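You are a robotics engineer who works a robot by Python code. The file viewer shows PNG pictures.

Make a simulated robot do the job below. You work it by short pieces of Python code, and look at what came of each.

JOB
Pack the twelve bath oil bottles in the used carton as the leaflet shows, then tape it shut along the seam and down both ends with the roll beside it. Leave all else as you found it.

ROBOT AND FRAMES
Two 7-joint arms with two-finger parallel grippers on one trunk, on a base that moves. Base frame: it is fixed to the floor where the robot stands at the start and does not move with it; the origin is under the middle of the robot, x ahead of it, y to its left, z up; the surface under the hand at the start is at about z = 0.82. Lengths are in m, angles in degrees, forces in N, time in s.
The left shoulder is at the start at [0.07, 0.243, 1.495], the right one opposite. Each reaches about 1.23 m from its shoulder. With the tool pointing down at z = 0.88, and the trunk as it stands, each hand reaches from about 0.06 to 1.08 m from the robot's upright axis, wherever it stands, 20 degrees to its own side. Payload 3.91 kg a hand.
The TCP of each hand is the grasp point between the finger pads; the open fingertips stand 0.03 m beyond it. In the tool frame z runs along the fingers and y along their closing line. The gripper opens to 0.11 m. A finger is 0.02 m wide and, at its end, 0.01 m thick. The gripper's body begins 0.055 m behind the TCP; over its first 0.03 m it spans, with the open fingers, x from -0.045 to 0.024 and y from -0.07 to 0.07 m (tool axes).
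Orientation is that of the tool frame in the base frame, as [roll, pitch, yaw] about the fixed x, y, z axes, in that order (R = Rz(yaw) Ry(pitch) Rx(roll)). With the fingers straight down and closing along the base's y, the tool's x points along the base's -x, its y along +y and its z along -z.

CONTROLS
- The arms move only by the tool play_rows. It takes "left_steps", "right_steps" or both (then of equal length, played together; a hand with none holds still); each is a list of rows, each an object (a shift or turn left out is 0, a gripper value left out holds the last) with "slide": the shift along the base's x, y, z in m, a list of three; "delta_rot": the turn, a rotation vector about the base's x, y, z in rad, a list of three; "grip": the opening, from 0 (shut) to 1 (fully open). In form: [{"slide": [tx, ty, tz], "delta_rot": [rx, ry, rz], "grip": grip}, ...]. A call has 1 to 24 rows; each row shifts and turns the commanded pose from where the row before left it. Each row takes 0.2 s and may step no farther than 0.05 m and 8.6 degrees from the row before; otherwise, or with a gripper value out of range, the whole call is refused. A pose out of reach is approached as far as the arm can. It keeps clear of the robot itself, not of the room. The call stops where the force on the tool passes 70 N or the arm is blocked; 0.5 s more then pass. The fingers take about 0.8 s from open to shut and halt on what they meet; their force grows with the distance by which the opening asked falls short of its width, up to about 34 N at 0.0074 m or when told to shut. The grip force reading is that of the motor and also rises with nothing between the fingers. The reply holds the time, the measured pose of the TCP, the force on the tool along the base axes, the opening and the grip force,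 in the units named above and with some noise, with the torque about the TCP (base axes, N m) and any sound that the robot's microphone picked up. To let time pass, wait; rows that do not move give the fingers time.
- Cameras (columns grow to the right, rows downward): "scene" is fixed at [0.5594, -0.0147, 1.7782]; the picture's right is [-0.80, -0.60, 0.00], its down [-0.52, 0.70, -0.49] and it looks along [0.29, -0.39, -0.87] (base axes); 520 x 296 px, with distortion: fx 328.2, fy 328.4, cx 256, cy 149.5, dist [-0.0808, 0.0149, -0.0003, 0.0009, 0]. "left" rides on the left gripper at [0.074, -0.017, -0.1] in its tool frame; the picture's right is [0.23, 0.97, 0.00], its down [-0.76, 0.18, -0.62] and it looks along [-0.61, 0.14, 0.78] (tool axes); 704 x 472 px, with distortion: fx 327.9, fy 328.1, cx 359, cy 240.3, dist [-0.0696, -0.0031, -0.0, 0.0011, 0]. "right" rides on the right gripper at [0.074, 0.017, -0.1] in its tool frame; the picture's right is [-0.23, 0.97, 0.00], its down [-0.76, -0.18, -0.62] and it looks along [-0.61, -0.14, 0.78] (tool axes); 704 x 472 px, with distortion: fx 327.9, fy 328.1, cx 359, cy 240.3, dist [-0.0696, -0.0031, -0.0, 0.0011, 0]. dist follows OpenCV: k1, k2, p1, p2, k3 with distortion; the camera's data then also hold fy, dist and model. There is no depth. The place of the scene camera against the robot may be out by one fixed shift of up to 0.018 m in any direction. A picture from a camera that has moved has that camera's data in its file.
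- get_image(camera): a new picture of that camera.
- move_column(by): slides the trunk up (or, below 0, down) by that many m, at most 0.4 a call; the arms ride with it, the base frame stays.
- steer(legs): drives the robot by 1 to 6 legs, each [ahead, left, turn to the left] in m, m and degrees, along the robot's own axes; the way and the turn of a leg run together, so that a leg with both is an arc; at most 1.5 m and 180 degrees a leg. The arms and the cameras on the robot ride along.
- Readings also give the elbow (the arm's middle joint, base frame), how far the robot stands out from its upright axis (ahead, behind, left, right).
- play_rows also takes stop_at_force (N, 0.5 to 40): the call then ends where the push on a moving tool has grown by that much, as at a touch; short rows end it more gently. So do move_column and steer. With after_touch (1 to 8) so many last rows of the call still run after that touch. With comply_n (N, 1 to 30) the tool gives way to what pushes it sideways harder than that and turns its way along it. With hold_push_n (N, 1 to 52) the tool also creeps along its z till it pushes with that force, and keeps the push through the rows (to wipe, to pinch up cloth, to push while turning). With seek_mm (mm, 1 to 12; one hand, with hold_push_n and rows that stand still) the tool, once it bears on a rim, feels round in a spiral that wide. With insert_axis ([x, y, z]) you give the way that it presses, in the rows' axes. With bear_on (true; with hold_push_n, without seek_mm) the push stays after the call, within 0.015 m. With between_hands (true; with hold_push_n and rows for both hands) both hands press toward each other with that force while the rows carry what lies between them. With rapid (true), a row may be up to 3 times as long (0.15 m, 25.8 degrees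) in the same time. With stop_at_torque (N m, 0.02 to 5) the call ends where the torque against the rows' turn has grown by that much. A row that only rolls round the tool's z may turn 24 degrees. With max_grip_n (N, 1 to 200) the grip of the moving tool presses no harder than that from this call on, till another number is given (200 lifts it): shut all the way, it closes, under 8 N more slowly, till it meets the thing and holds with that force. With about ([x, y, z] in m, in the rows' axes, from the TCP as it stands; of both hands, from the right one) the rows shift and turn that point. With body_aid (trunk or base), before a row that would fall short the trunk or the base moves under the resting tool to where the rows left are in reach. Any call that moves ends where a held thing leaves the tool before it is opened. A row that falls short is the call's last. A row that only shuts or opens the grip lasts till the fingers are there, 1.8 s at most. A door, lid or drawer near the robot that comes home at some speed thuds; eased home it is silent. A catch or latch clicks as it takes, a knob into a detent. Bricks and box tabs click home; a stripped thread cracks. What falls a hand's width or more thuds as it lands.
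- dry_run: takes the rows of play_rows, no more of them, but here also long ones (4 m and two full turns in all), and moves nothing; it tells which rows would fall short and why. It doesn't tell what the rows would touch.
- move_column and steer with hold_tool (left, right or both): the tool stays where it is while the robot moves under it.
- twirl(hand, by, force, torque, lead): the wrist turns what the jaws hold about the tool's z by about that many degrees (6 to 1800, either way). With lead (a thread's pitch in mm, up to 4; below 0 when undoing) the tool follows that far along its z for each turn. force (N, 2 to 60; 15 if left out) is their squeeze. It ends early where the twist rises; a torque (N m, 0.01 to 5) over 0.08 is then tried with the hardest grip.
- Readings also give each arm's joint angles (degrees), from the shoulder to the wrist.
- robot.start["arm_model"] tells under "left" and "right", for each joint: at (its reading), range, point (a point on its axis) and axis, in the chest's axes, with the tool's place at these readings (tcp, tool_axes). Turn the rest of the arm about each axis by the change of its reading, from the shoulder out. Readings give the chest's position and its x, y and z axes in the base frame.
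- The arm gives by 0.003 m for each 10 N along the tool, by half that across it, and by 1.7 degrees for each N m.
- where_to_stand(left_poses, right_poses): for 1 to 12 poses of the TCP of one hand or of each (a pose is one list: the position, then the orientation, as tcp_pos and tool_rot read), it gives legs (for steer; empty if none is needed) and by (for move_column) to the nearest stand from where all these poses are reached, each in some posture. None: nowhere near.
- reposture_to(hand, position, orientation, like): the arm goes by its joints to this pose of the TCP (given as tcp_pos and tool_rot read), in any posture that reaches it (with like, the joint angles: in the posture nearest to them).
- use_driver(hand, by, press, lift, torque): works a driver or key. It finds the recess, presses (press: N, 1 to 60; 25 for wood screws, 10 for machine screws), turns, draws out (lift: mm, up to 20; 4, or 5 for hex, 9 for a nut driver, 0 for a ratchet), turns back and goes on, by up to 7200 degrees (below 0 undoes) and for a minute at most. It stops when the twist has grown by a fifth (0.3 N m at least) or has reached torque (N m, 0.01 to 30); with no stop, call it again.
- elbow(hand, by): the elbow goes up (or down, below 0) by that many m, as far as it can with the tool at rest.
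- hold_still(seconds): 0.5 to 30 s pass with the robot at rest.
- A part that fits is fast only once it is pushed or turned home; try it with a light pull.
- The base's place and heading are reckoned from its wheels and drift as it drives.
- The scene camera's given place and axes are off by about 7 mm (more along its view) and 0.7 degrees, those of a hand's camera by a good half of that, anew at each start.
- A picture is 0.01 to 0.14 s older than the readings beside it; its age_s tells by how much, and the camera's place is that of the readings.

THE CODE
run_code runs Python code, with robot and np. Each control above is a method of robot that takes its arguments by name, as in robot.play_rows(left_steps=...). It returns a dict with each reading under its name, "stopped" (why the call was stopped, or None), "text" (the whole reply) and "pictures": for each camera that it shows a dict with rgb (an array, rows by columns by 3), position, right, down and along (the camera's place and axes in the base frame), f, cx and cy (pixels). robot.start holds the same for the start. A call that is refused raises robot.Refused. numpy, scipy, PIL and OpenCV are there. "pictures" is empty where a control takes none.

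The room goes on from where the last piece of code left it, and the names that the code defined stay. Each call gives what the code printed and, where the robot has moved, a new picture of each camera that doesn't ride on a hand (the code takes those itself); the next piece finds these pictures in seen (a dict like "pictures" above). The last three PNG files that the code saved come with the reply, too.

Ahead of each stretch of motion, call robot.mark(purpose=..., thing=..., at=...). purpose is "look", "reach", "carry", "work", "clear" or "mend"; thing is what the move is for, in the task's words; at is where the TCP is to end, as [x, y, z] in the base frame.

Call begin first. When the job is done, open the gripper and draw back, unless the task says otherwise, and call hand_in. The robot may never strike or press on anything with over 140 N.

Request:
begin()

```text
The code runs in /workdir/runs/start0.
time_s: 0.0
left_tcp_pos: [0.9095, 0.0863, 1.0483]
left_tool_rot: [179.9, -0.1, -180.0]
left_wrist_force: [0.5, -0.7, 0.3]
left_ft_torque: [0.03, 0.02, 0.05]
left_grip_width: 0.1102
left_finger_force: 0.0
left_joint angles: [51.8, 17.8, -50.9, 73.2, 47.4, -99.0, 38.8]
left_elbow: [0.4976, 0.3801, 1.1892]
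right_tcp_pos: [0.5595, -0.6054, 0.9963]
right_tool_rot: [179.9, -0.1, -180.0]
right_wrist_force: [-0.3, 0.2, 0.6]
right_ft_torque: [0.01, -0.03, 0.02]
right_grip_width: 0.1101
right_finger_force: 0.1
right_joint angles: [-7.3, 43.6, 10.6, 108.2, 45.4, -102.7, 5.2]
right_elbow: [0.0561, -0.6169, 1.1078]
trunk travel left (down, up): [-0.94, 0.0]
robot x, y, heading: [-0.0016, -0.0004, 0.1]
stands out: [0.97, 0.27, 0.477, 0.71]
chest position: [0.0117, -0.0039, 1.4931]
chest axes: [[1.0, 0.0, -0.0081], [0.0, 1.0, 0.0029], [0.0081, -0.0029, 1.0]]
at 0 s; pictures: scene
```

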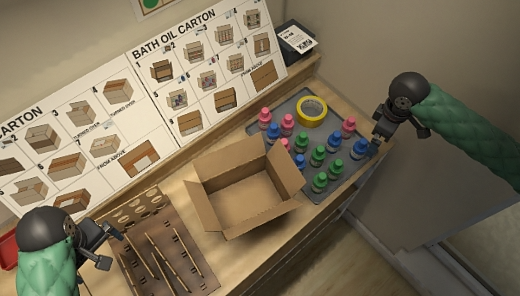

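```python
import numpy as np, cv2, json
from PIL import Image
print(robot.start.keys())
print(robot.start['text'])
print(robot.start['arm_model'])
P={}
for c in ['scene','left','right']:
    r=robot.get_image(camera=c)
    p=r['pictures'][c]
    P[c]=p
    print(c,{k:v for k,v in p.items() if k!='rgb'})
    im=Image.fromarray(p['rgb'])
    s=3 if c=='scene' else 2
    im.resize((im.width*s,im.height*s),Image.LANCZOS).save(f'{c}0.png')
```

```text
dict_keys(['stopped', 'text', 'time_s', 'left_tcp_pos', 'left_tool_rot', 'left_wrist_force', 'left_ft_torque', 'left_grip_width', 'left_finger_force', 'left_joint angles', 'left_elbow', 'right_tcp_pos', 'right_tool_rot', 'right_wrist_force', 'right_ft_torque', 'right_grip_width', 'right_finger_force', 'right_joint angles', 'right_elbow', 'trunk travel left (down, up)', 'robot x, y, heading', 'stands out', 'chest position', 'chest axes', 'pictures', 'arm_model'])
time_s: 0.0
left_tcp_pos: [0.9095, 0.0863, 1.0483]
left_tool_rot: [179.9, -0.1, -180.0]
left_wrist_force: [0.5, -0.7, 0.3]
left_ft_torque: [0.03, 0.02, 0.05]
left_grip_width: 0.1102
left_finger_force: 0.0
left_joint angles: [51.8, 17.8, -50.9, 73.2, 47.4, -99.0, 38.8]
left_elbow: [0.4976, 0.3801, 1.1892]
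right_tcp_pos: [0.5595, -0.6054, 0.9963]
right_tool_rot: [179.9, -0.1, -180.0]
right_wrist_force: [-0.3, 0.2, 0.6]
right_ft_torque: [0.01, -0.03, 0.02]
right_grip_width: 0.1101
right_finger_force: 0.1
right_joint angles: [-7.3, 43.6, 10.6, 108.2, 45.4, -102.7, 5.2]
right_elbow: [0.0561, -0.6169, 1.1078]
trunk travel left (down, up): [-0.94, 0.0]
robot x, y, heading: [-0.0016, -0.0004, 0.1]
stands out: [0.97, 0.27, 0.477, 0.71]
chest position: [0.0117, -0.0039, 1.4931]
chest axes: [[1.0, 0.0, -0.0081], [0.0, 1.0, 0.0029], [0.0081, -0.0029, 1.0]]
{'left': {'at': [51.77, 17.76, -50.91, 73.17, 47.42, -99.03, 38.84], 'range': [[-66.0, 170.0], [-23.0, 147.0], [-147.0, 147.0], [2.0, 144.0], [-164.0, 164.0], [-115.0, 115.0], [-172.0, 172.0]], 'point': [[0.058, 0.1603, 0.0008], [0.058, 0.2469, 0.0005], [0.1801, 0.2961, -0.0943], [0.4864, 0.3835, -0.3022], [0.6294, 0.3034, -0.2994], [0.8897, 0.0934, -0.2413], [0.8905, 0.0931, -0.2963]], 'axis': [[0.0, -1.0, 0.0029], [0.6125, 0.0023, 0.7905], [-0.7528, -0.3033, 0.5842], [-0.3233, -0.6026, -0.7296], [-0.7667, 0.6187, -0.1713], [-0.6272, -0.7788, -0.0061], [-0.0151, 0.0044, 0.9999]], 'slides': [False, False, False, False, False, False, False], 'tcp': [0.8926, 0.0925, -0.4313], 'tool_axes': [[-0.9999, 0.0001, -0.0151], [0.0002, 1.0, -0.0044], [0.0151, -0.0044, -0.9999]]}, 'right': {'at': [-7.25, 43.6, 10.56, 108.2, 45.41, -102.68, 5.24], 'range': [[-66.0, 170.0], [-23.0, 147.0], [-147.0, 147.0], [2.0, 144.0], [-164.0, 164.0], [-115.0, 115.0], [-172.0, 172.0]], 'point': [[0.058, -0.1515, 0.0017], [0.0579, -0.2381, 0.0019], [0.044, -0.3503, -0.1144], [0.0484, -0.6171, -0.3855], [0.2115, -0.6286, -0.3735], [0.5402, -0.5981, -0.2943], [0.541, -0.5984, -0.3493]], 'axis': [[0.0, -1.0, 0.0029], [-0.993, 0.0004, 0.1183], [-0.0857, -0.6917, -0.7171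], [-0.1018, -0.7099, 0.6969], [0.9683, 0.09, 0.2331], [0.091, -0.9958, 0.0063], [0.0145, -0.005, -0.9999]], 'slides': [False, False, False, False, False, False, False], 'tcp': [0.543, -0.599, -0.4843], 'tool_axes': [[-0.9999, 0.0002, -0.0145], [0.0002, 1.0, -0.005], [0.0145, -0.005, -0.9999]]}}
scene {'position': array([ 0.5594, -0.0147,  1.7782]), 'right': array([-0.7999, -0.6001,  0.    ]), 'down': array([-0.5237,  0.6981, -0.4883]), 'along': array([ 0.293 , -0.3906, -0.8727]), 'f': 328.2, 'cx': 256.0, 'cy': 149.5, 'fy': 328.4, 'dist': array([-0.0808,  0.0149, -0.0003,  0.0009,  0.    ]), 'model': 'radial', 'age_s': 0.057}
left {'position': array([0.8351, 0.0692, 1.1486]), 'right': array([-0.2255,  0.9743,  0.0019]), 'down': array([0.7627, 0.1753, 0.6225]), 'along': array([ 0.6061,  0.1419, -0.7826]), 'f': 327.9, 'cx': 359.0, 'cy': 240.3, 'fy': 328.1, 'dist': array([-0.0696, -0.0031, -0.    ,  0.0011,  0.    ]), 'model': 'radial', 'age_s': 0.039}
right {'position': array([ 0.4842, -0.5856,  1.0982]), 'right': array([ 2.267e-01,  9.740e-01, -2.000e-04]), 'down': array([ 0.762 , -0.1773,  0.6228]), 'along': array([ 0.6066, -0.1413, -0.7824]), 'f': 327.9, 'cx': 359.0, 'cy': 240.3, 'fy': 328.1, 'dist': array([-0.0696, -0.0031, -0.    ,  0.0011,  0.    ]), 'model': 'radial', 'age_s': 0.026}
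at 0 s; pictures: scene0.png, left0.png, right0.png
```

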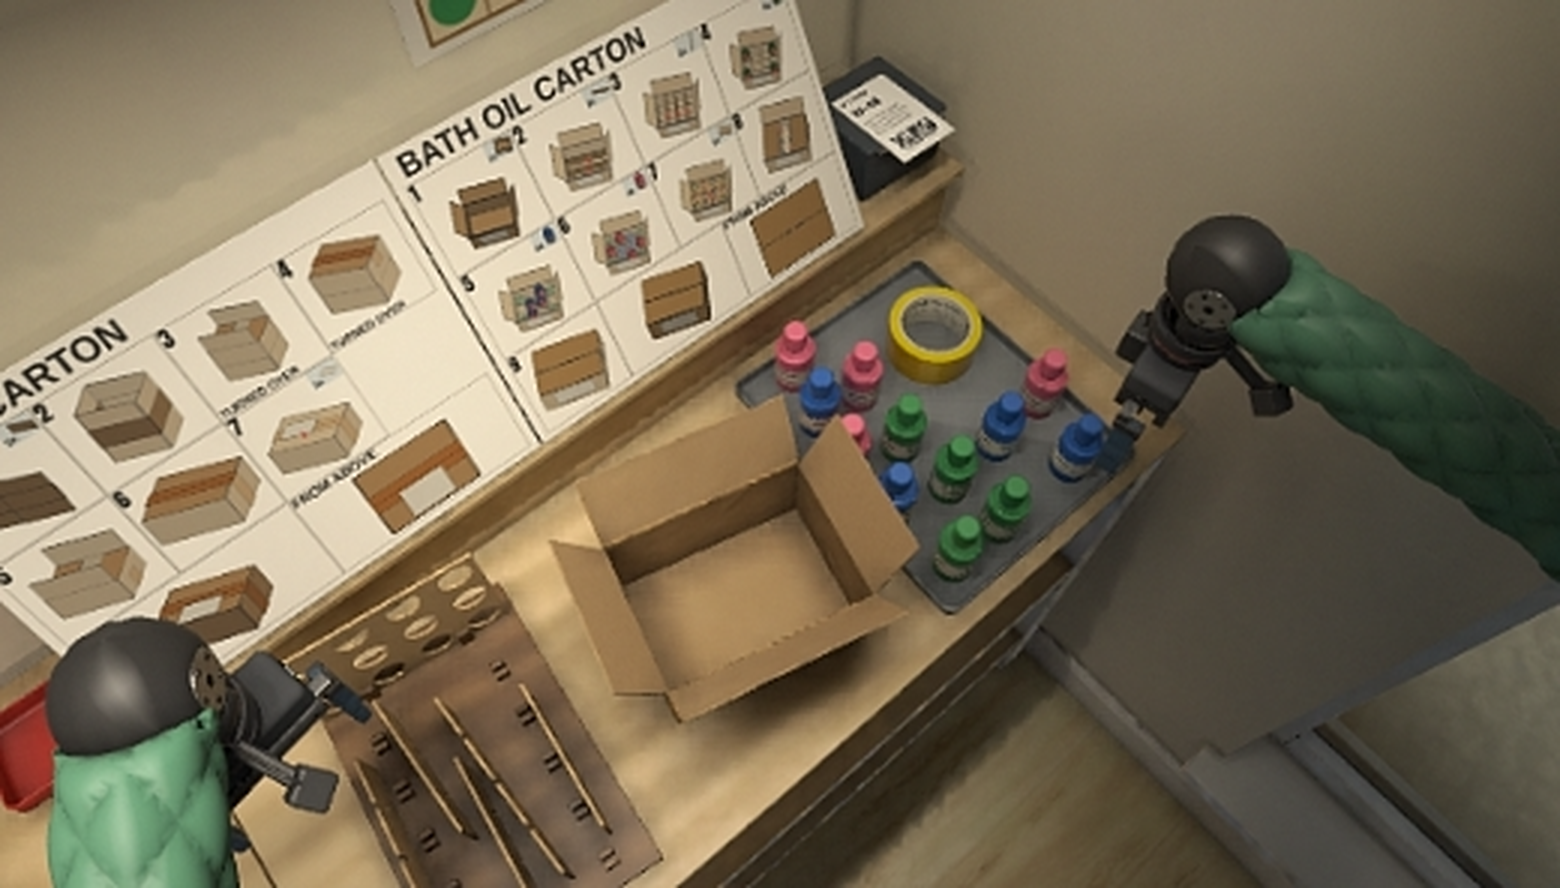

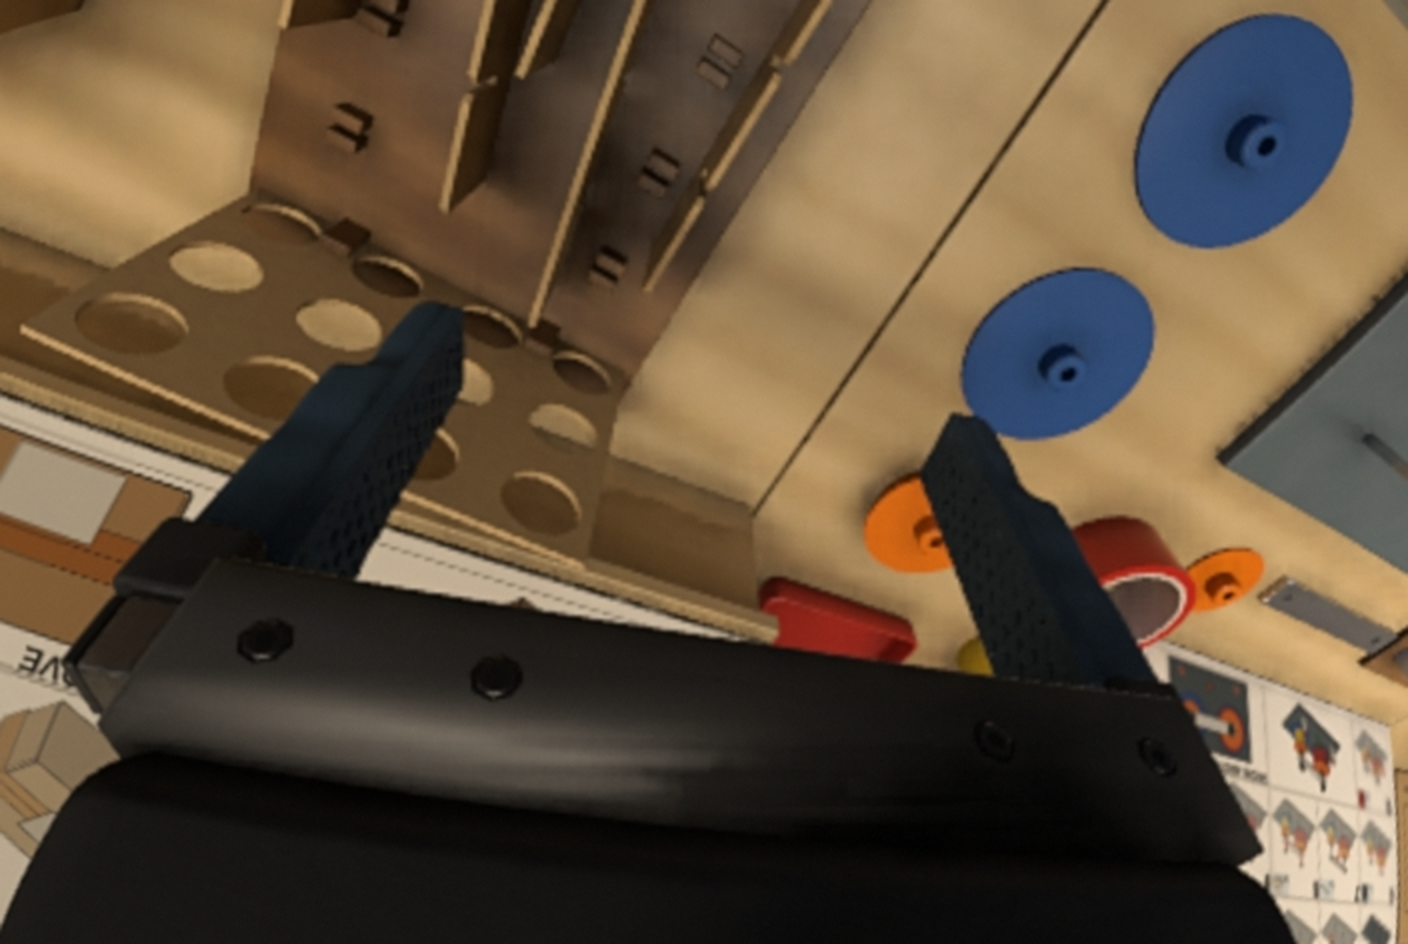

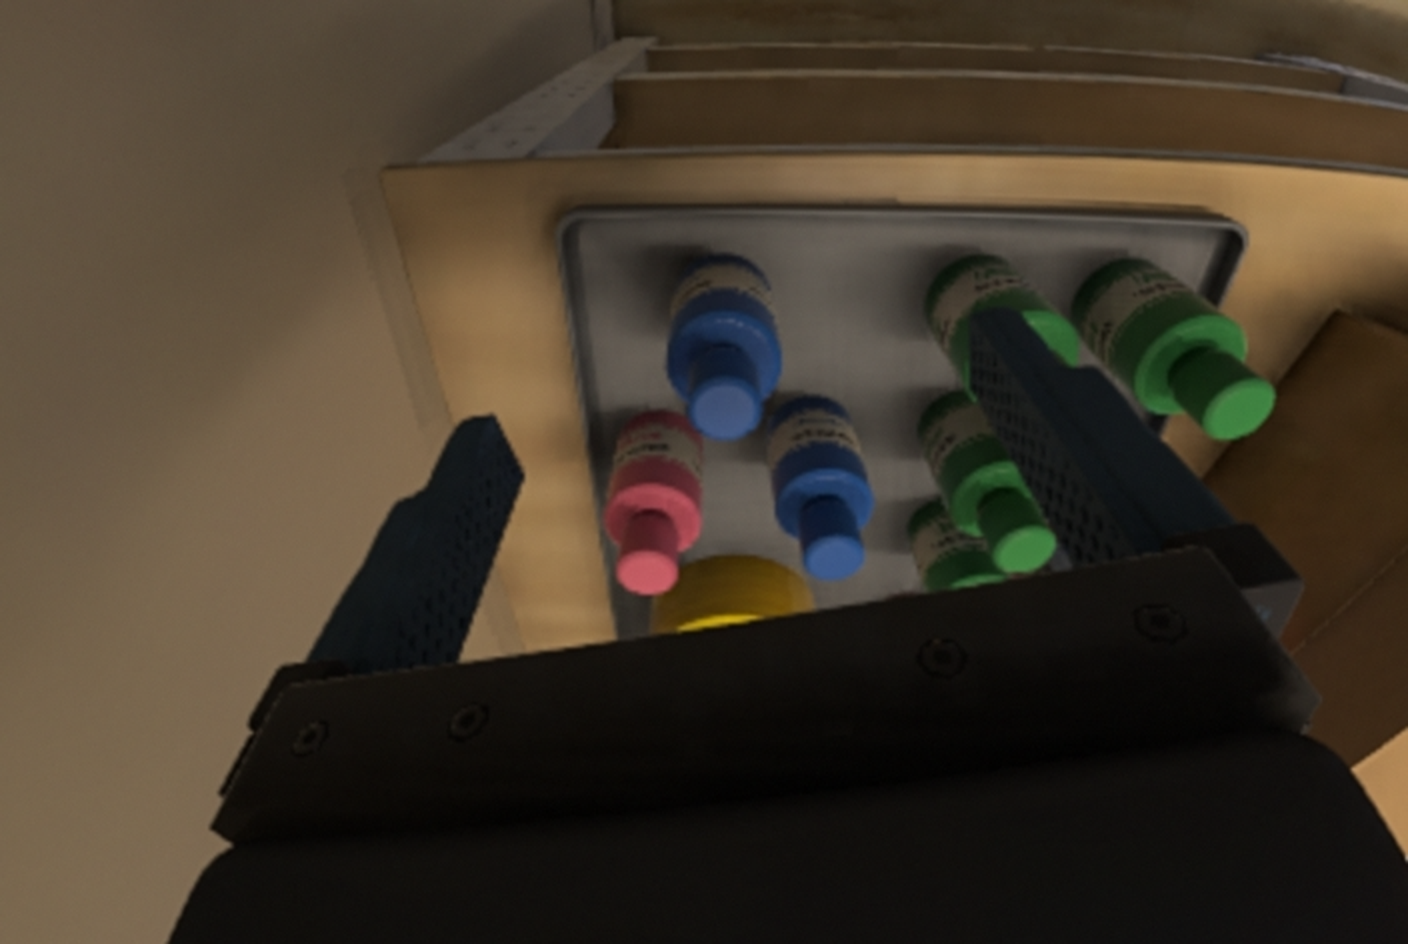

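```python
from scipy.spatial.transform import Rotation as Rot
def grab(c,n=1):
    ims=[]
    for i in range(n):
        p=robot.get_image(camera=c)['pictures'][c]
        ims.append(p['rgb'].astype(np.float32))
    p=dict(p); p['avg']=np.mean(ims,0); p['rgb']=np.clip(p['avg'],0,255).astype(np.uint8)
    return p
def zoom(p,box,s,name,gain=1.0):
    a=np.clip(p['rgb'].astype(float)*gain,0,255).astype(np.uint8)
    im=Image.fromarray(a).crop(box)
    im.resize((int(im.width*s),int(im.height*s)),Image.LANCZOS).save(name)
S0=grab('scene',12)
zoom(S0,(120,0,300,150),8,'a.png')
zoom(S0,(170,80,400,250),6,'b.png')
zoom(S0,(70,170,240,296),8,'c.png')
print(robot.get_image(camera='scene')['time_s'])
```

```text
Traceback (most recent call last):
  File "code2", line 18, in <module>
    print(robot.get_image(camera='scene')['time_s'])
          ~~~~~~~~~~~~~~~~~~~~~~~~~~~~~~~^^^^^^^^^^
KeyError: 'time_s'
at 0 s; pictures: a.png, b.png, c.png
```

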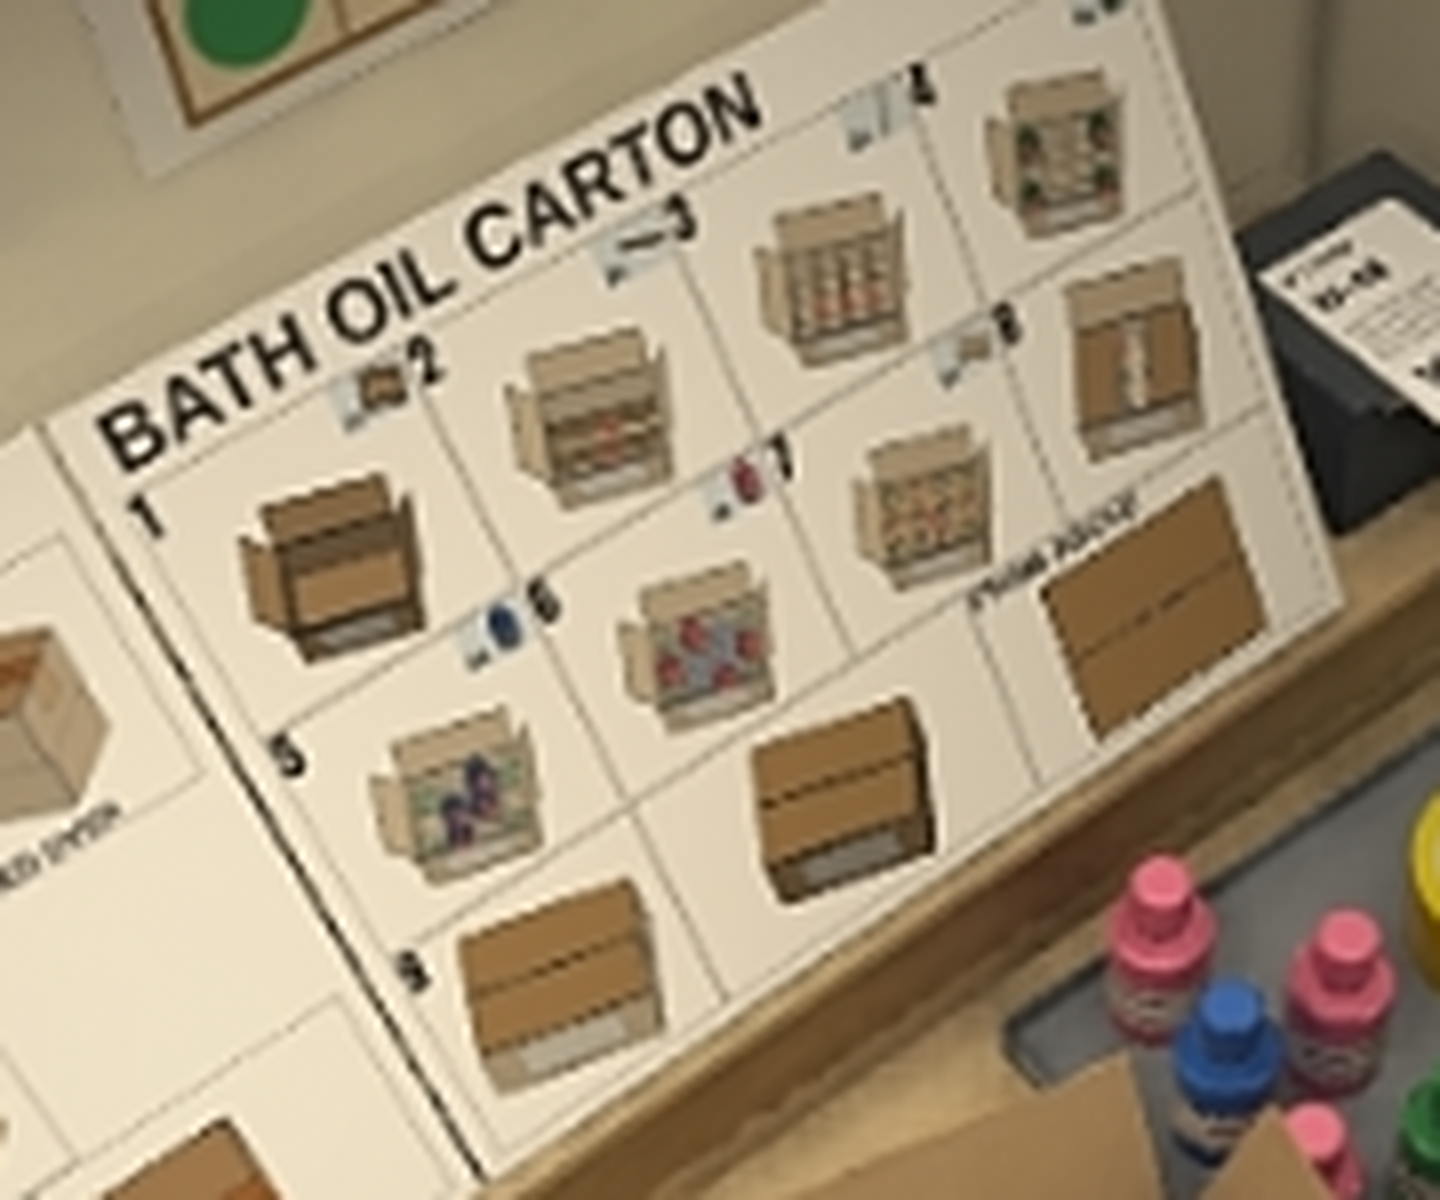

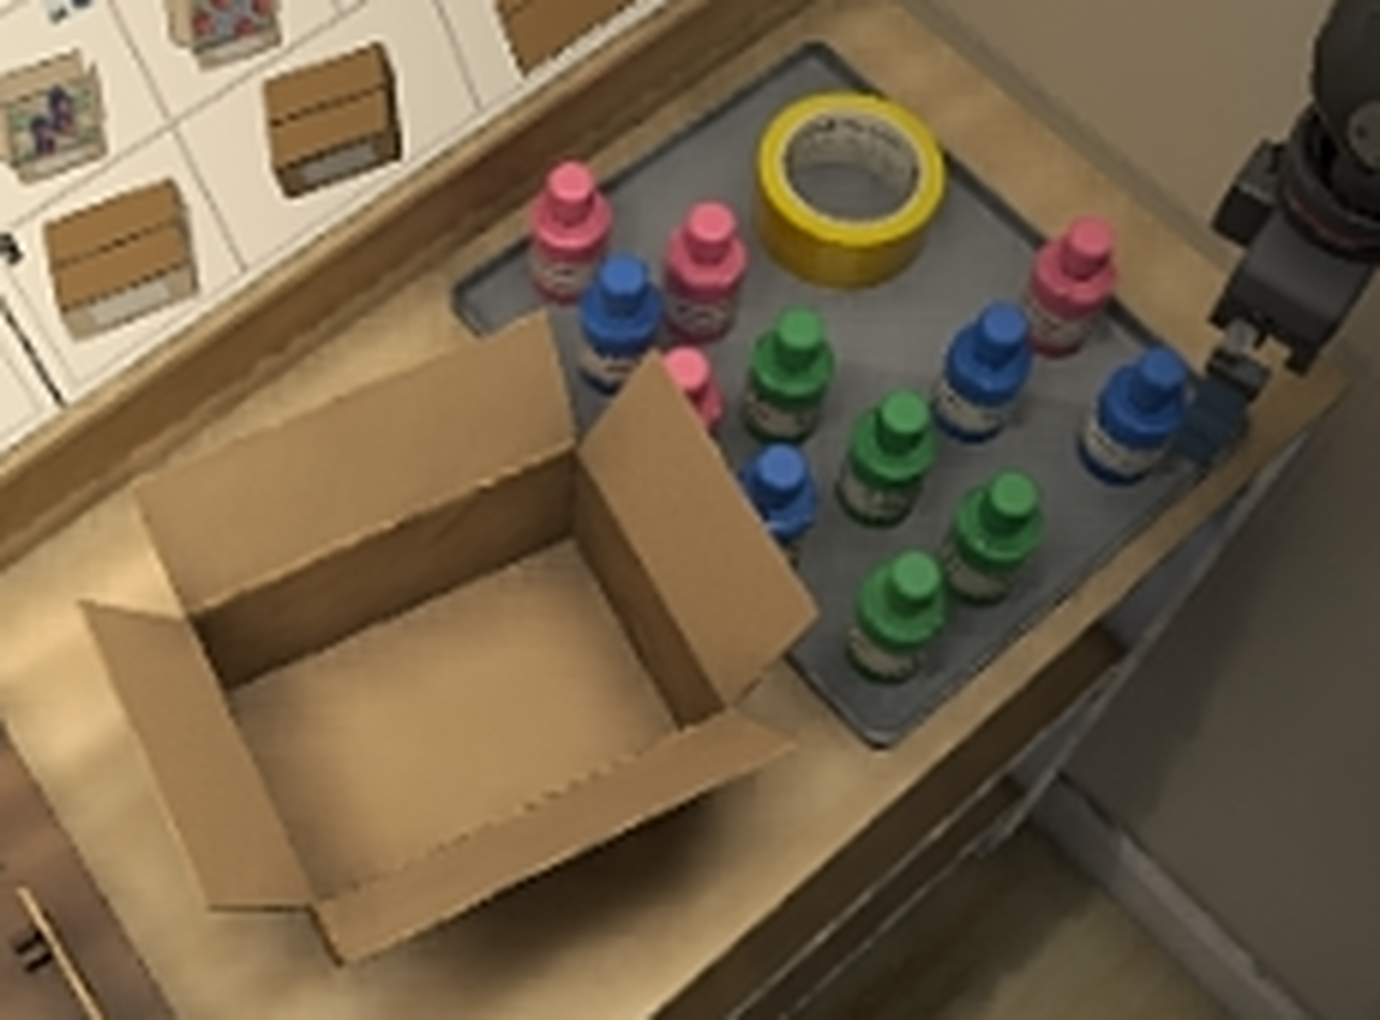

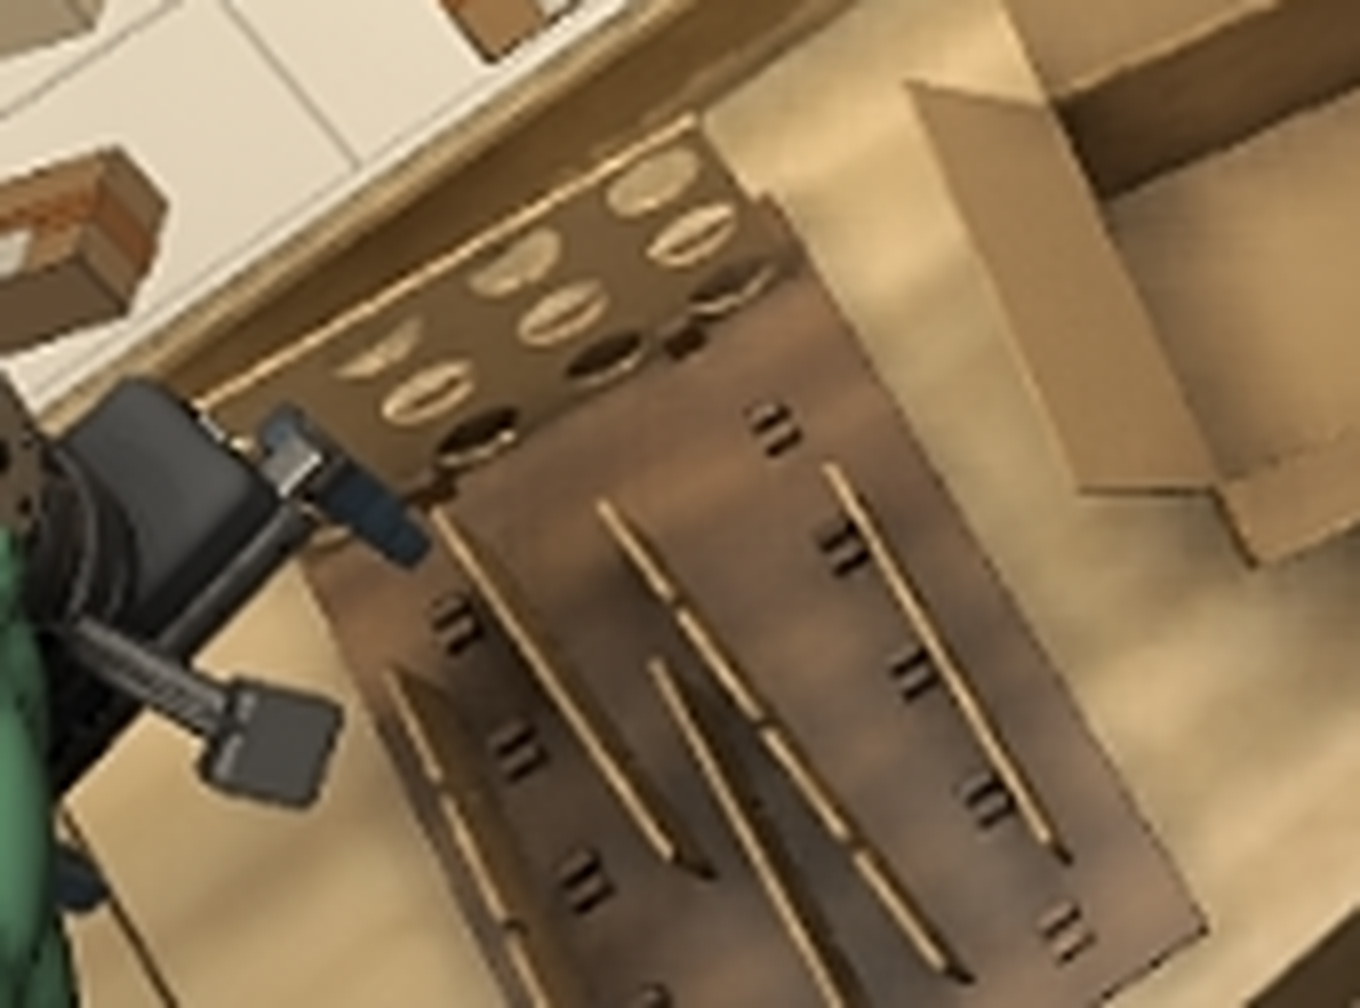

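```python
def KD(p):
    return np.array([[p['f'],0,p['cx']],[0,p['fy'],p['cy']],[0,0,1.]]),np.array(p['dist'],float)
def RM(p):
    M=np.array([p['right'],p['down'],p['along']],float)
    U,_,Vt=np.linalg.svd(M); return U@Vt
def proj(p,X):
    X=np.atleast_2d(np.array(X,float)); c=(X-p['position'])@RM(p).T
    x=c[:,0]/c[:,2]; y=c[:,1]/c[:,2]; k1,k2,p1,p2,k3=p['dist']; r2=x*x+y*y
    d=1+k1*r2+k2*r2**2+k3*r2**3
    xd=x*d+2*p1*x*y+p2*(r2+2*x*x); yd=y*d+p1*(r2+2*y*y)+2*p2*x*y
    o=np.stack([p['f']*xd+p['cx'],p['fy']*yd+p['cy']],1)
    o[(c[:,2]<=0)|(r2>3.2)]=-9999
    return o
def ray(p,uv):
    K,D=KD(p)
    n=cv2.undistortPointsIter(np.array(uv,float).reshape(-1,1,2),K,D,None,None,(3,100,1e-10)).reshape(-1,2)
    d=np.c_[n,np.ones(len(n))]@RM(p)
    return d/np.linalg.norm(d,axis=1)[:,None]
def atz(p,uv,z):
    d=ray(p,uv); t=(z-p['position'][2])/d[:,2]
    return p['position']+d*t[:,None]
def tri(obs):
    A=np.zeros((3,3));b=np.zeros(3);L=[]
    for p,uv in obs:
        d=ray(p,[uv])[0]; M=np.eye(3)-np.outer(d,d); A+=M;b+=M@p['position'];L.append((M,p['position']))
    X=np.linalg.solve(A,b)
    return X,[round(float(np.linalg.norm(M@(X-o))),4) for M,o in L]
def planeview(p,o,ex,ey,W,H,res):
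    u,v=np.meshgrid(np.arange(W),np.arange(H))
    X=np.array(o)+u.reshape(-1,1)*res*np.array(ex)+v.reshape(-1,1)*res*np.array(ey)
    m=proj(p,X).astype(np.float32)
    return cv2.remap(p['rgb'],m[:,0].reshape(H,W),m[:,1].reshape(H,W),cv2.INTER_CUBIC)
def topview(p,z,xr,yr,res,name,grid=0.1,gain=1):
    # image right = +x, up = +y
    W=int((xr[1]-xr[0])/res);H=int((yr[1]-yr[0])/res)
    im=planeview(p,[xr[0],yr[1],z],[1,0,0],[0,-1,0],W,H,res)
    im=np.clip(im.astype(float)*gain,0,255).astype(np.uint8).copy()
    if grid:
        for x in np.arange(np.ceil(xr[0]/grid)*grid,xr[1],grid):
            u=int(round((x-xr[0])/res)); cv2.line(im,(u,0),(u,H),(0,255,255),1); cv2.putText(im,f'{x:.2f}',(u+2,14),0,0.5,(255,255,0),1)
        for y in np.arange(np.ceil(yr[0]/grid)*grid,yr[1],grid):
            v=int(round((yr[1]-y)/res)); cv2.line(im,(0,v),(W,v),(0,255,255),1); cv2.putText(im,f'{y:.2f}',(2,v-2),0,0.5,(255,255,0),1)
    Image.fromarray(im).save(name)
np.set_printoptions(precision=4,suppress=True,linewidth=150)
L0=grab('left',6);R0=grab('right',6)
topview(S0,0.82,(0.2,1.4),(-0.95,0.3),0.001,'a.png')
topview(L0,0.82,(0.6,1.5),(-0.4,0.7),0.001,'b.png')
topview(R0,0.82,(0.3,1.0),(-0.95,-0.2),0.0007,'c.png')
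```

```text
at 0 s; pictures: a.png, b.png, c.png
```

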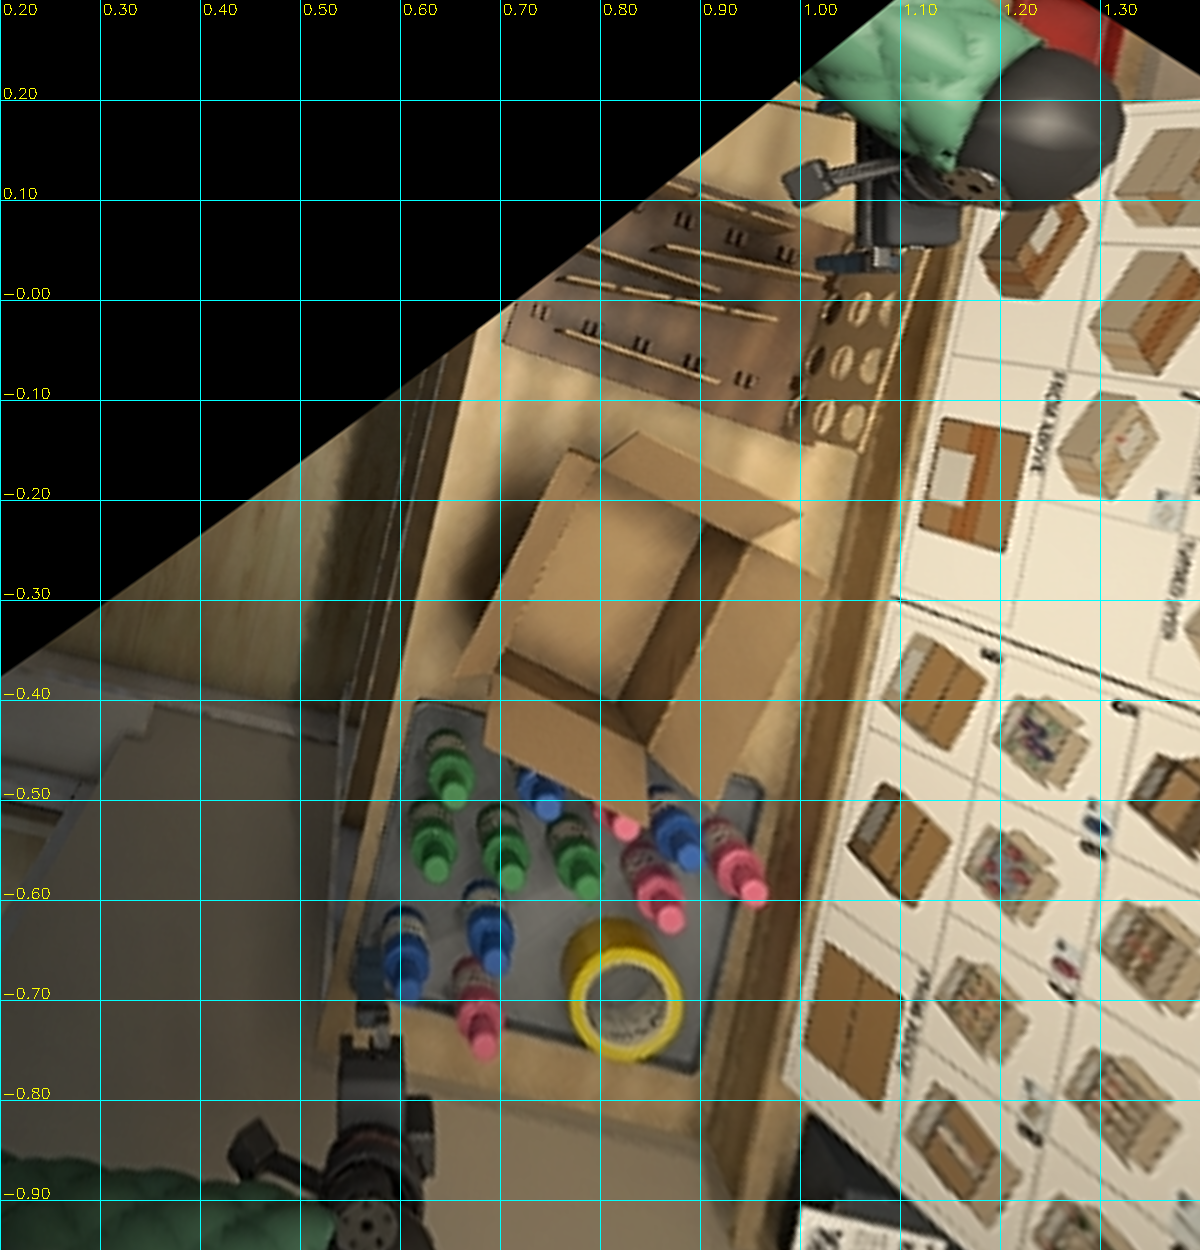

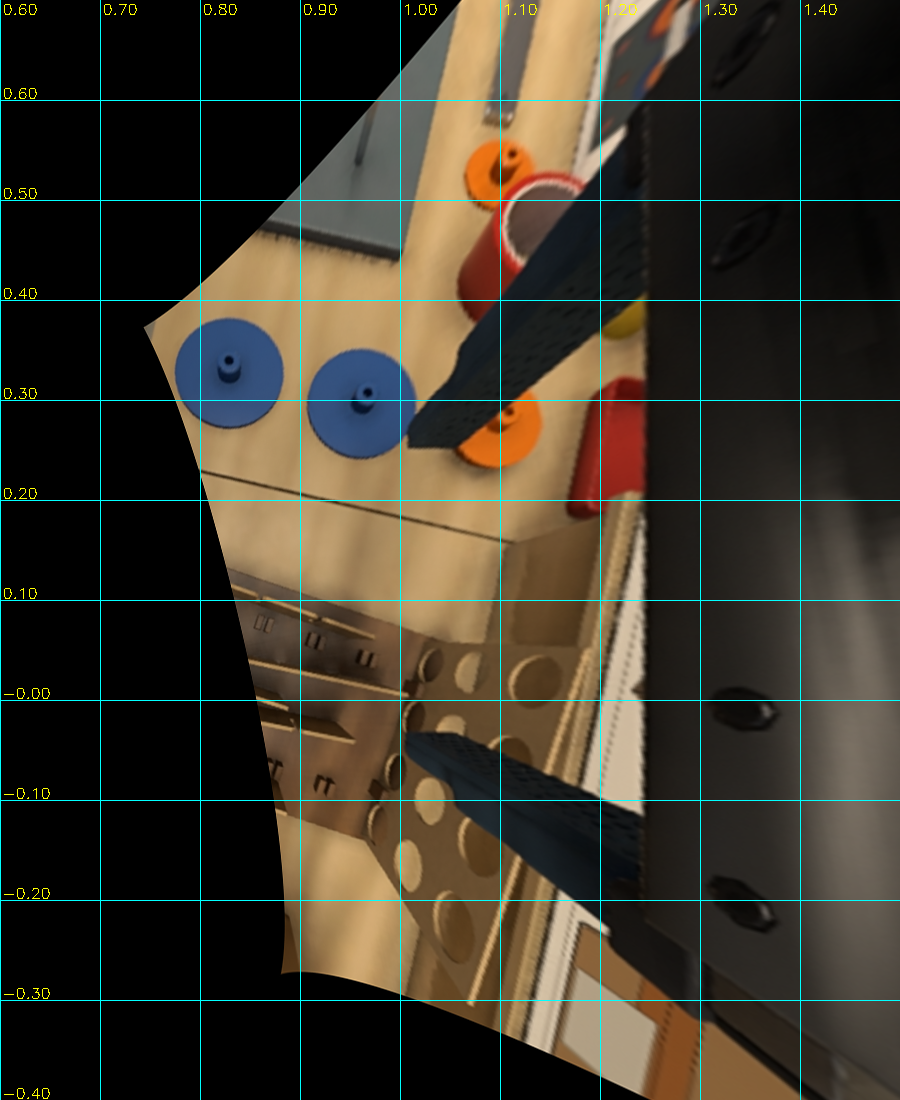

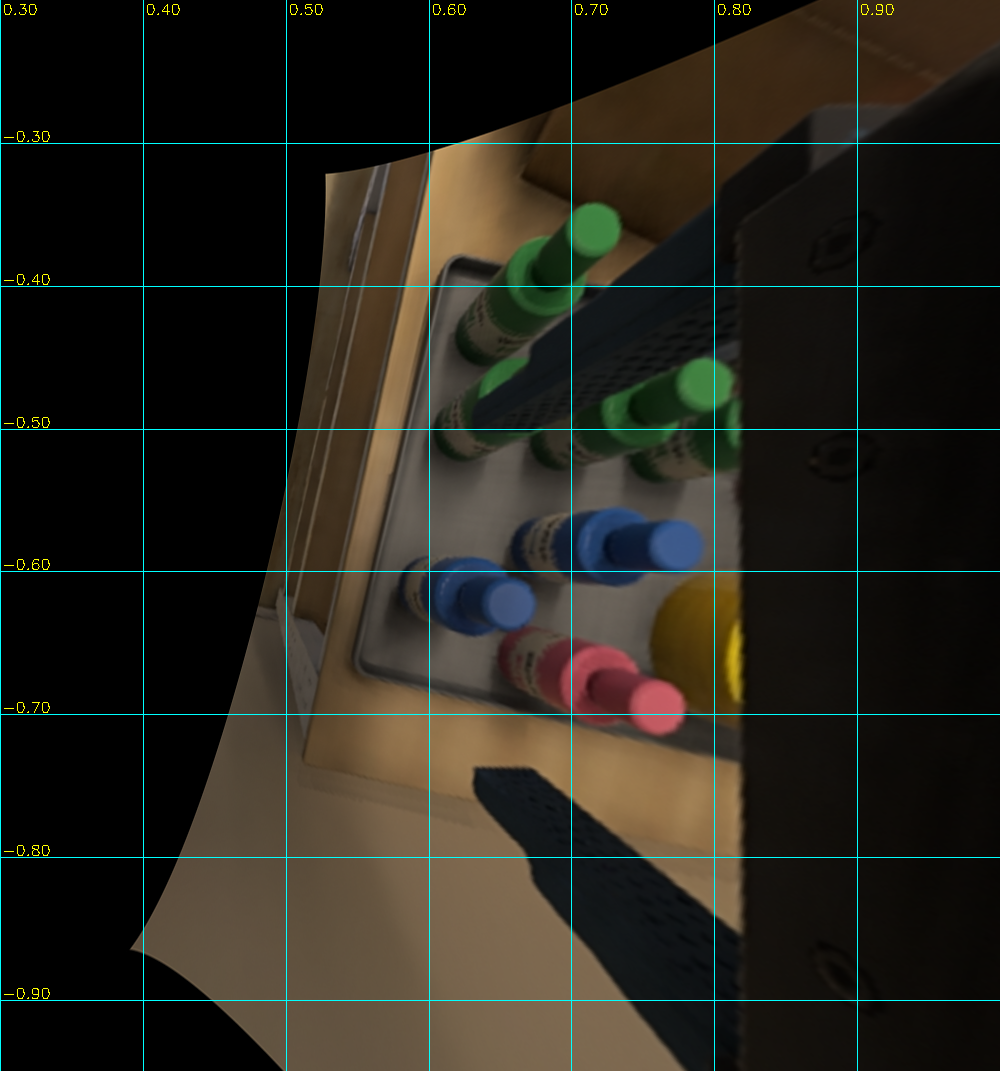

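```python
print('wall foot',atz(S0,[[1195/3,765/3],[1060/3,615/3],[1330/3,705/3],[1540/3,610/3],[1030/3,630/3],[1330/3,880/3]],0.0))
print('leaflet low corners z .88',atz(S0,[[120+485/8,1178/8],[120+1345/8,600/8]],0.90))
zoom(S0,(300,0,520,296),4,'a.png',1.6)
AM=robot.start['arm_model']
ST=robot.start
def fk(hand,q,st=None,full=False):
    st=st or ST
    m=AM[hand]; T=np.eye(4); pts=[]
    for i in range(7):
        a=np.array(m['axis'][i]);a/=np.linalg.norm(a);pt=np.array(m['point'][i])
        pts.append((T@np.r_[pt,1])[:3])
        R=Rot.from_rotvec(a*np.radians(q[i]-m['at'][i])).as_matrix()
        A=np.eye(4);A[:3,:3]=R;A[:3,3]=pt-R@pt
        T=T@A
    p=(T@np.r_[m['tcp'],1])[:3]; R=T[:3,:3]@np.array(m['tool_axes']).T
    C=np.array(st['chest axes']).T; c=np.array(st['chest position'])
    if full: return C@p+c,C@R,np.array([C@x+c for x in pts])
    return C@p+c,C@R
for h in ['left','right']:
    print(fk(h,ST[h+'_joint angles'],full=True))
r=robot.dry_run(right_steps=[{'slide':[0.25,0.1,0.1],'delta_rot':[0,-0.5,0]}])
print(r)
```

```text
wall foot [[ 0.1569 -0.7499  0.    ]
 [ 0.4932 -0.8537  0.    ]
 [-0.0043 -0.9997  0.    ]
 [-0.2877 -1.4348  0.    ]
 [ 0.5247 -0.7933  0.    ]
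 [-0.1241 -0.7102  0.    ]]
leaflet low corners z .88 [[ 1.0455 -0.2742  0.9   ]
 [ 0.9443 -0.7167  0.9   ]]
(array([0.9012, 0.0903, 1.0555]), array([[-1.    ,  0.0005,  0.0085],
       [ 0.0005,  1.    , -0.0014],
       [-0.0085, -0.0014, -1.    ]]), array([[0.0697, 0.1564, 1.4939],
       [0.0697, 0.243 , 1.4938],
       [0.1911, 0.2926, 1.3983],
       [0.4957, 0.3808, 1.1884],
       [0.6388, 0.3008, 1.1899],
       [0.8996, 0.0907, 1.2455],
       [0.9   , 0.0905, 1.1905]]))
(array([ 0.5503, -0.6018,  1.0025]), array([[-1.    ,  0.    ,  0.0057],
       [ 0.0001,  1.    , -0.0024],
       [-0.0057, -0.0024, -1.    ]]), array([[ 0.0697, -0.1554,  1.4939],
       [ 0.0696, -0.242 ,  1.4938],
       [ 0.0547, -0.3539,  1.3773],
       [ 0.0566, -0.6199,  1.1054],
       [ 0.2198, -0.6315,  1.116 ],
       [ 0.5492, -0.6014,  1.1925],
       [ 0.5495, -0.6016,  1.1375]]))
{'stopped': None, 'text': 'every row is in reach', 'every row is in reach': '', 'pictures': {}}
at 0 s; pictures: scene, a.png
```

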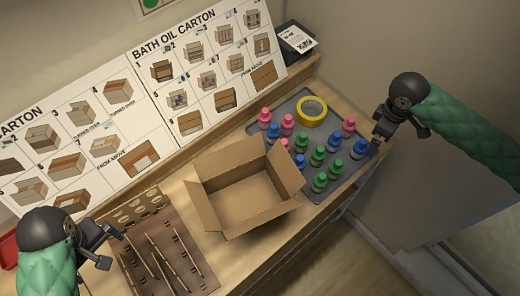

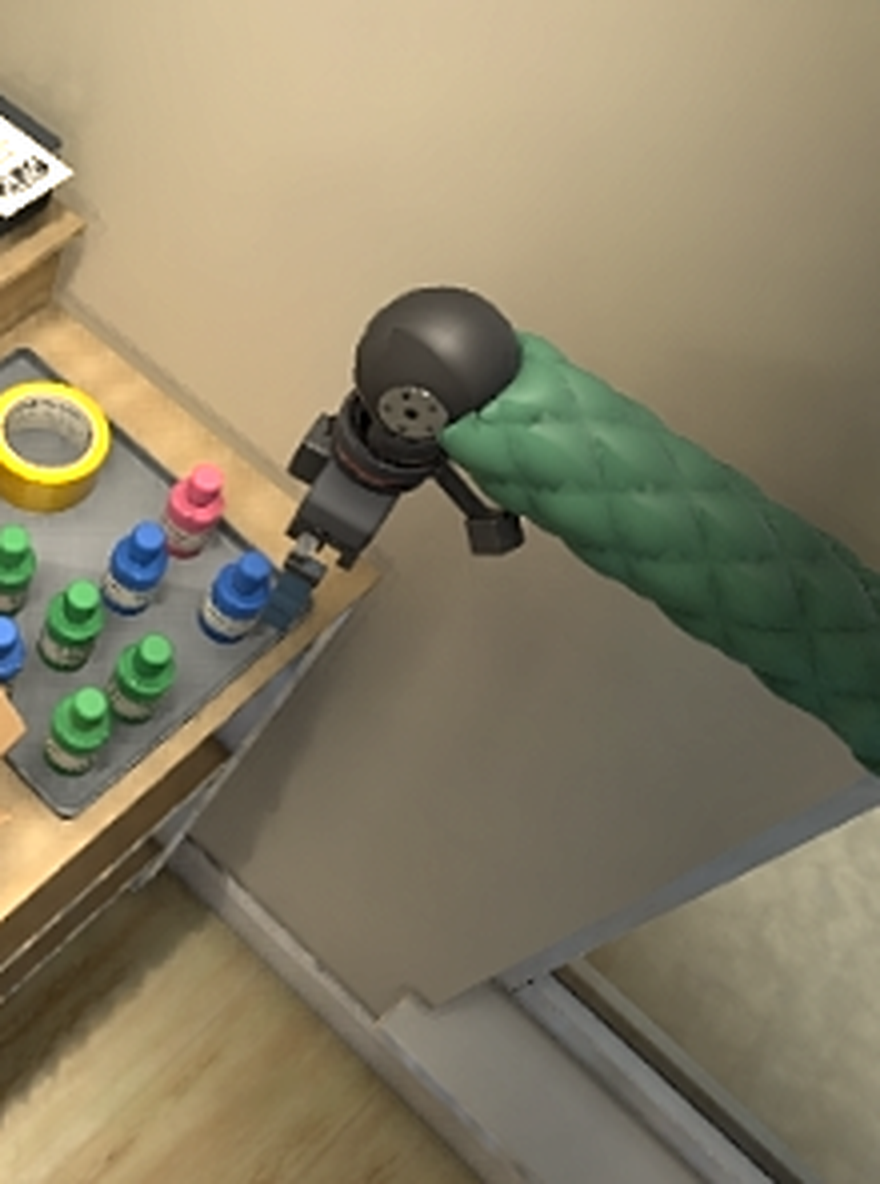

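```python
def s3(u,v): return [(u+0.5)/3-0.5,(v+0.5)/3-0.5]
d=ray(S0,[s3(540,441),s3(375,158),s3(864,225),s3(793,0)])
n1=np.cross(d[0],d[1]);n2=np.cross(d[2],d[3]);up=np.cross(n1,n2);up/=np.linalg.norm(up);up*=np.sign(up[2]);print('up',up)
def l2(u,v): return [(u+0.5)/2-0.5,(v+0.5)/2-0.5]
print('pad top corner',tri([(S0,[70+695/8-.5,170+118/8-.5]),(L0,l2(22,328))]))
print('label corner',tri([(S0,s3(453,496)),(L0,l2(0,507))]))
print('pic corner',tri([(S0,s3(388,533)),(L0,l2(191,492))]))
R_DOWN=np.array([[-1,0,0],[0,1,0],[0,0,-1.]])
def Rz(a): return Rot.from_euler('z',a,degrees=True).as_matrix()
def Rax(ax,a):
    ax=np.array(ax,float); return Rot.from_rotvec(ax/np.linalg.norm(ax)*np.radians(a)).as_matrix()
def Rd(yaw=0,tilt=0,side=0):
    # tilt>0: fingers swing toward the hand's forward (tool -x); side>0: fingers swing toward tool +y
    return Rz(yaw)@Rax([0,1,0],-tilt)@Rax([1,0,0],side)@R_DOWN
def pose(h,st=None):
    st=st or ST
    return np.array(st[h+'_tcp_pos']),Rot.from_euler('xyz',st[h+'_tool_rot'],degrees=True).as_matrix()
def rpy(R): return Rot.from_matrix(R).as_euler('xyz',degrees=True)
CAMT={}
for h,p in [('left',L0),('right',R0)]:
    t,R=pose(h); CAMT[h]=(R.T@(p['position']-t),RM(p)@R)
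    print(h,CAMT[h])
def campred(h,t,R):
    p=dict(L0 if h=='left' else R0); o,M=CAMT[h]; M=M@R.T
    p.update(position=np.array(t)+R@o,right=M[0],down=M[1],along=M[2]); return p
def dense(p0,R0_,wps,blend=0.03):
    # polyline in (pos, rot) with rounded corners
    Ps=[np.array(p0,float)];Rs=[R0_]
    for w in wps:
        Ps.append(np.array(w[0],float) if w[0] is not None else Ps[-1]); Rs.append(w[1] if w[1] is not None else Rs[-1])
    L=[max(np.linalg.norm(Ps[i+1]-Ps[i]),np.linalg.norm(Rot.from_matrix(Rs[i+1]@Rs[i].T).as_rotvec())/np.radians(8.0)*0.046,1e-5) for i in range(len(wps))]
    S=np.r_[0,np.cumsum(L)]
    def lin(s):
        s=min(max(s,0),S[-1]); i=min(np.searchsorted(S,s,side='right')-1,len(L)-1); f=(s-S[i])/L[i]
        rv=Rot.from_matrix(Rs[i+1]@Rs[i].T).as_rotvec()
        return Ps[i]+f*(Ps[i+1]-Ps[i]),Rot.from_rotvec(rv*f).as_matrix()@Rs[i]
    def at(s):
        for i in range(1,len(L)):
            b=min(blend,L[i-1]/2,L[i]/2)
            if b>1e-4 and abs(s-S[i])<b:
                f=(s-S[i]+b)/(2*b)
                a0,A0=lin(S[i]-b+f*b);a1,A1=lin(S[i]+f*b)
                return a0+f*(a1-a0),Rot.from_rotvec(Rot.from_matrix(A1@A0.T).as_rotvec()*f).as_matrix()@A0
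        return lin(s)
    return at,S
def profile(Ltot,v,v0=0.012,v1=0.008,acc=0.018,n=None):
    # steps (m per row) with eased ends
    for N in ([n] if n else range(1,400)):
        k=np.arange(N); st=np.minimum(v,np.minimum(v0+acc*k,v1+acc*0.7*(N-1-k)))
        if st.sum()>=Ltot or n: return np.cumsum(st)*Ltot/st.sum()
def mkposes(h,wps,v=0.046,blend=0.03,n=None,start=None,**kw):
    p0,R0_=start if start is not None else pose(h)
    at,S=dense(p0,R0_,wps,blend)
    ss=profile(S[-1],v,n=n,**kw)
    out=[]
    for j,s in enumerate(ss):
        sp=ss[j-1] if j else 0
        i=min(np.searchsorted(S,(s+sp)/2,side='right')-1,len(wps)-1)
        g=None
        for w in wps[:i+1]:
            if len(w)>2 and w[2] is not None: g=w[2]
        out.append(at(s)+(g,))
    return out
def torows(h,poses,start=None):
    p,R=start if start is not None else pose(h); rows=[]
    for q,Q,g in poses:
        r={'slide':[float(x) for x in q-p],'delta_rot':[float(x) for x in Rot.from_matrix(Q@R.T).as_rotvec()]}
        if g is not None: r['grip']=float(np.clip(g/0.11,0,1))
        rows.append(r);p,R=q,Q
    return rows
LAT=np.array([0.223,0.975,0])
def show(r,hands=('left','right')):
    print('t',r.get('time_s'),'stopped:',r['stopped'])
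    for h in hands:
        print(' ',h,r[h+'_tcp_pos'],r[h+'_tool_rot'],'F',r[h+'_wrist_force'],'T',r[h+'_ft_torque'],'w',r[h+'_grip_width'],r[h+'_finger_force'],'q',r[h+'_joint angles'],'elb',r[h+'_elbow'],'lat %.3f'%(LAT@r[h+'_elbow']))
    ex=[l for l in r['text'].split('\n') if l and not any(l.startswith(k) for k in ['time_s','left_','right_','trunk travel','robot x','stands out','chest '])]
    if ex: print('  ',ex)
def play(left=None,right=None,quiet=False,**kw):
    global ST
    N=max(len(left or []),len(right or []))
    if left and right:
        left=left+[{}]*(N-len(left)); right=right+[{}]*(N-len(right))
    nc=int(np.ceil(N/24)); sz=int(np.ceil(N/nc))
    for i in range(0,N,sz):
        a={}
        if left:a['left_steps']=left[i:i+sz]
        if right:a['right_steps']=right[i:i+sz]
        r=robot.play_rows(**a,**kw); ST=r
        if r['stopped']: break
    if not quiet or r['stopped']: show(r,[h for h,x in(('left',left),('right',right)) if x])
    return r
def go(h,wps,v=0.046,blend=0.03,pk={},extra=[],**kw):
    return play(**{h:torows(h,mkposes(h,wps,v,blend,**pk))+extra},**kw)
def dry(h,wps):
    ps=[(np.array(w[0],float),w[1],None) for w in wps]
    print(robot.dry_run(**{h+'_steps':torows(h,ps)})['text'])
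```

```text
up [ 0.499  -0.1184  0.8585]
pad top corner (array([ 0.9689, -0.1304,  0.9749]), [0.0084, 0.0084])
label corner (array([ 1.0282, -0.1576,  0.9867]), [0.0029, 0.0029])
pic corner (array([ 1.056 , -0.105 ,  0.9511]), [0.0109, 0.0109])
left (array([ 0.0746, -0.0169, -0.1002]), array([[ 0.2255,  0.9742,  0.0002],
       [-0.7616,  0.1764, -0.6235],
       [-0.6075,  0.1405,  0.7818]]))
right (array([ 0.0755,  0.02  , -0.1017]), array([[-0.2267,  0.974 ,  0.0015],
       [-0.7609, -0.1762, -0.6245],
       [-0.6079, -0.1427,  0.7811]]))
at 0 s; pictures: none, as the robot has not moved
```

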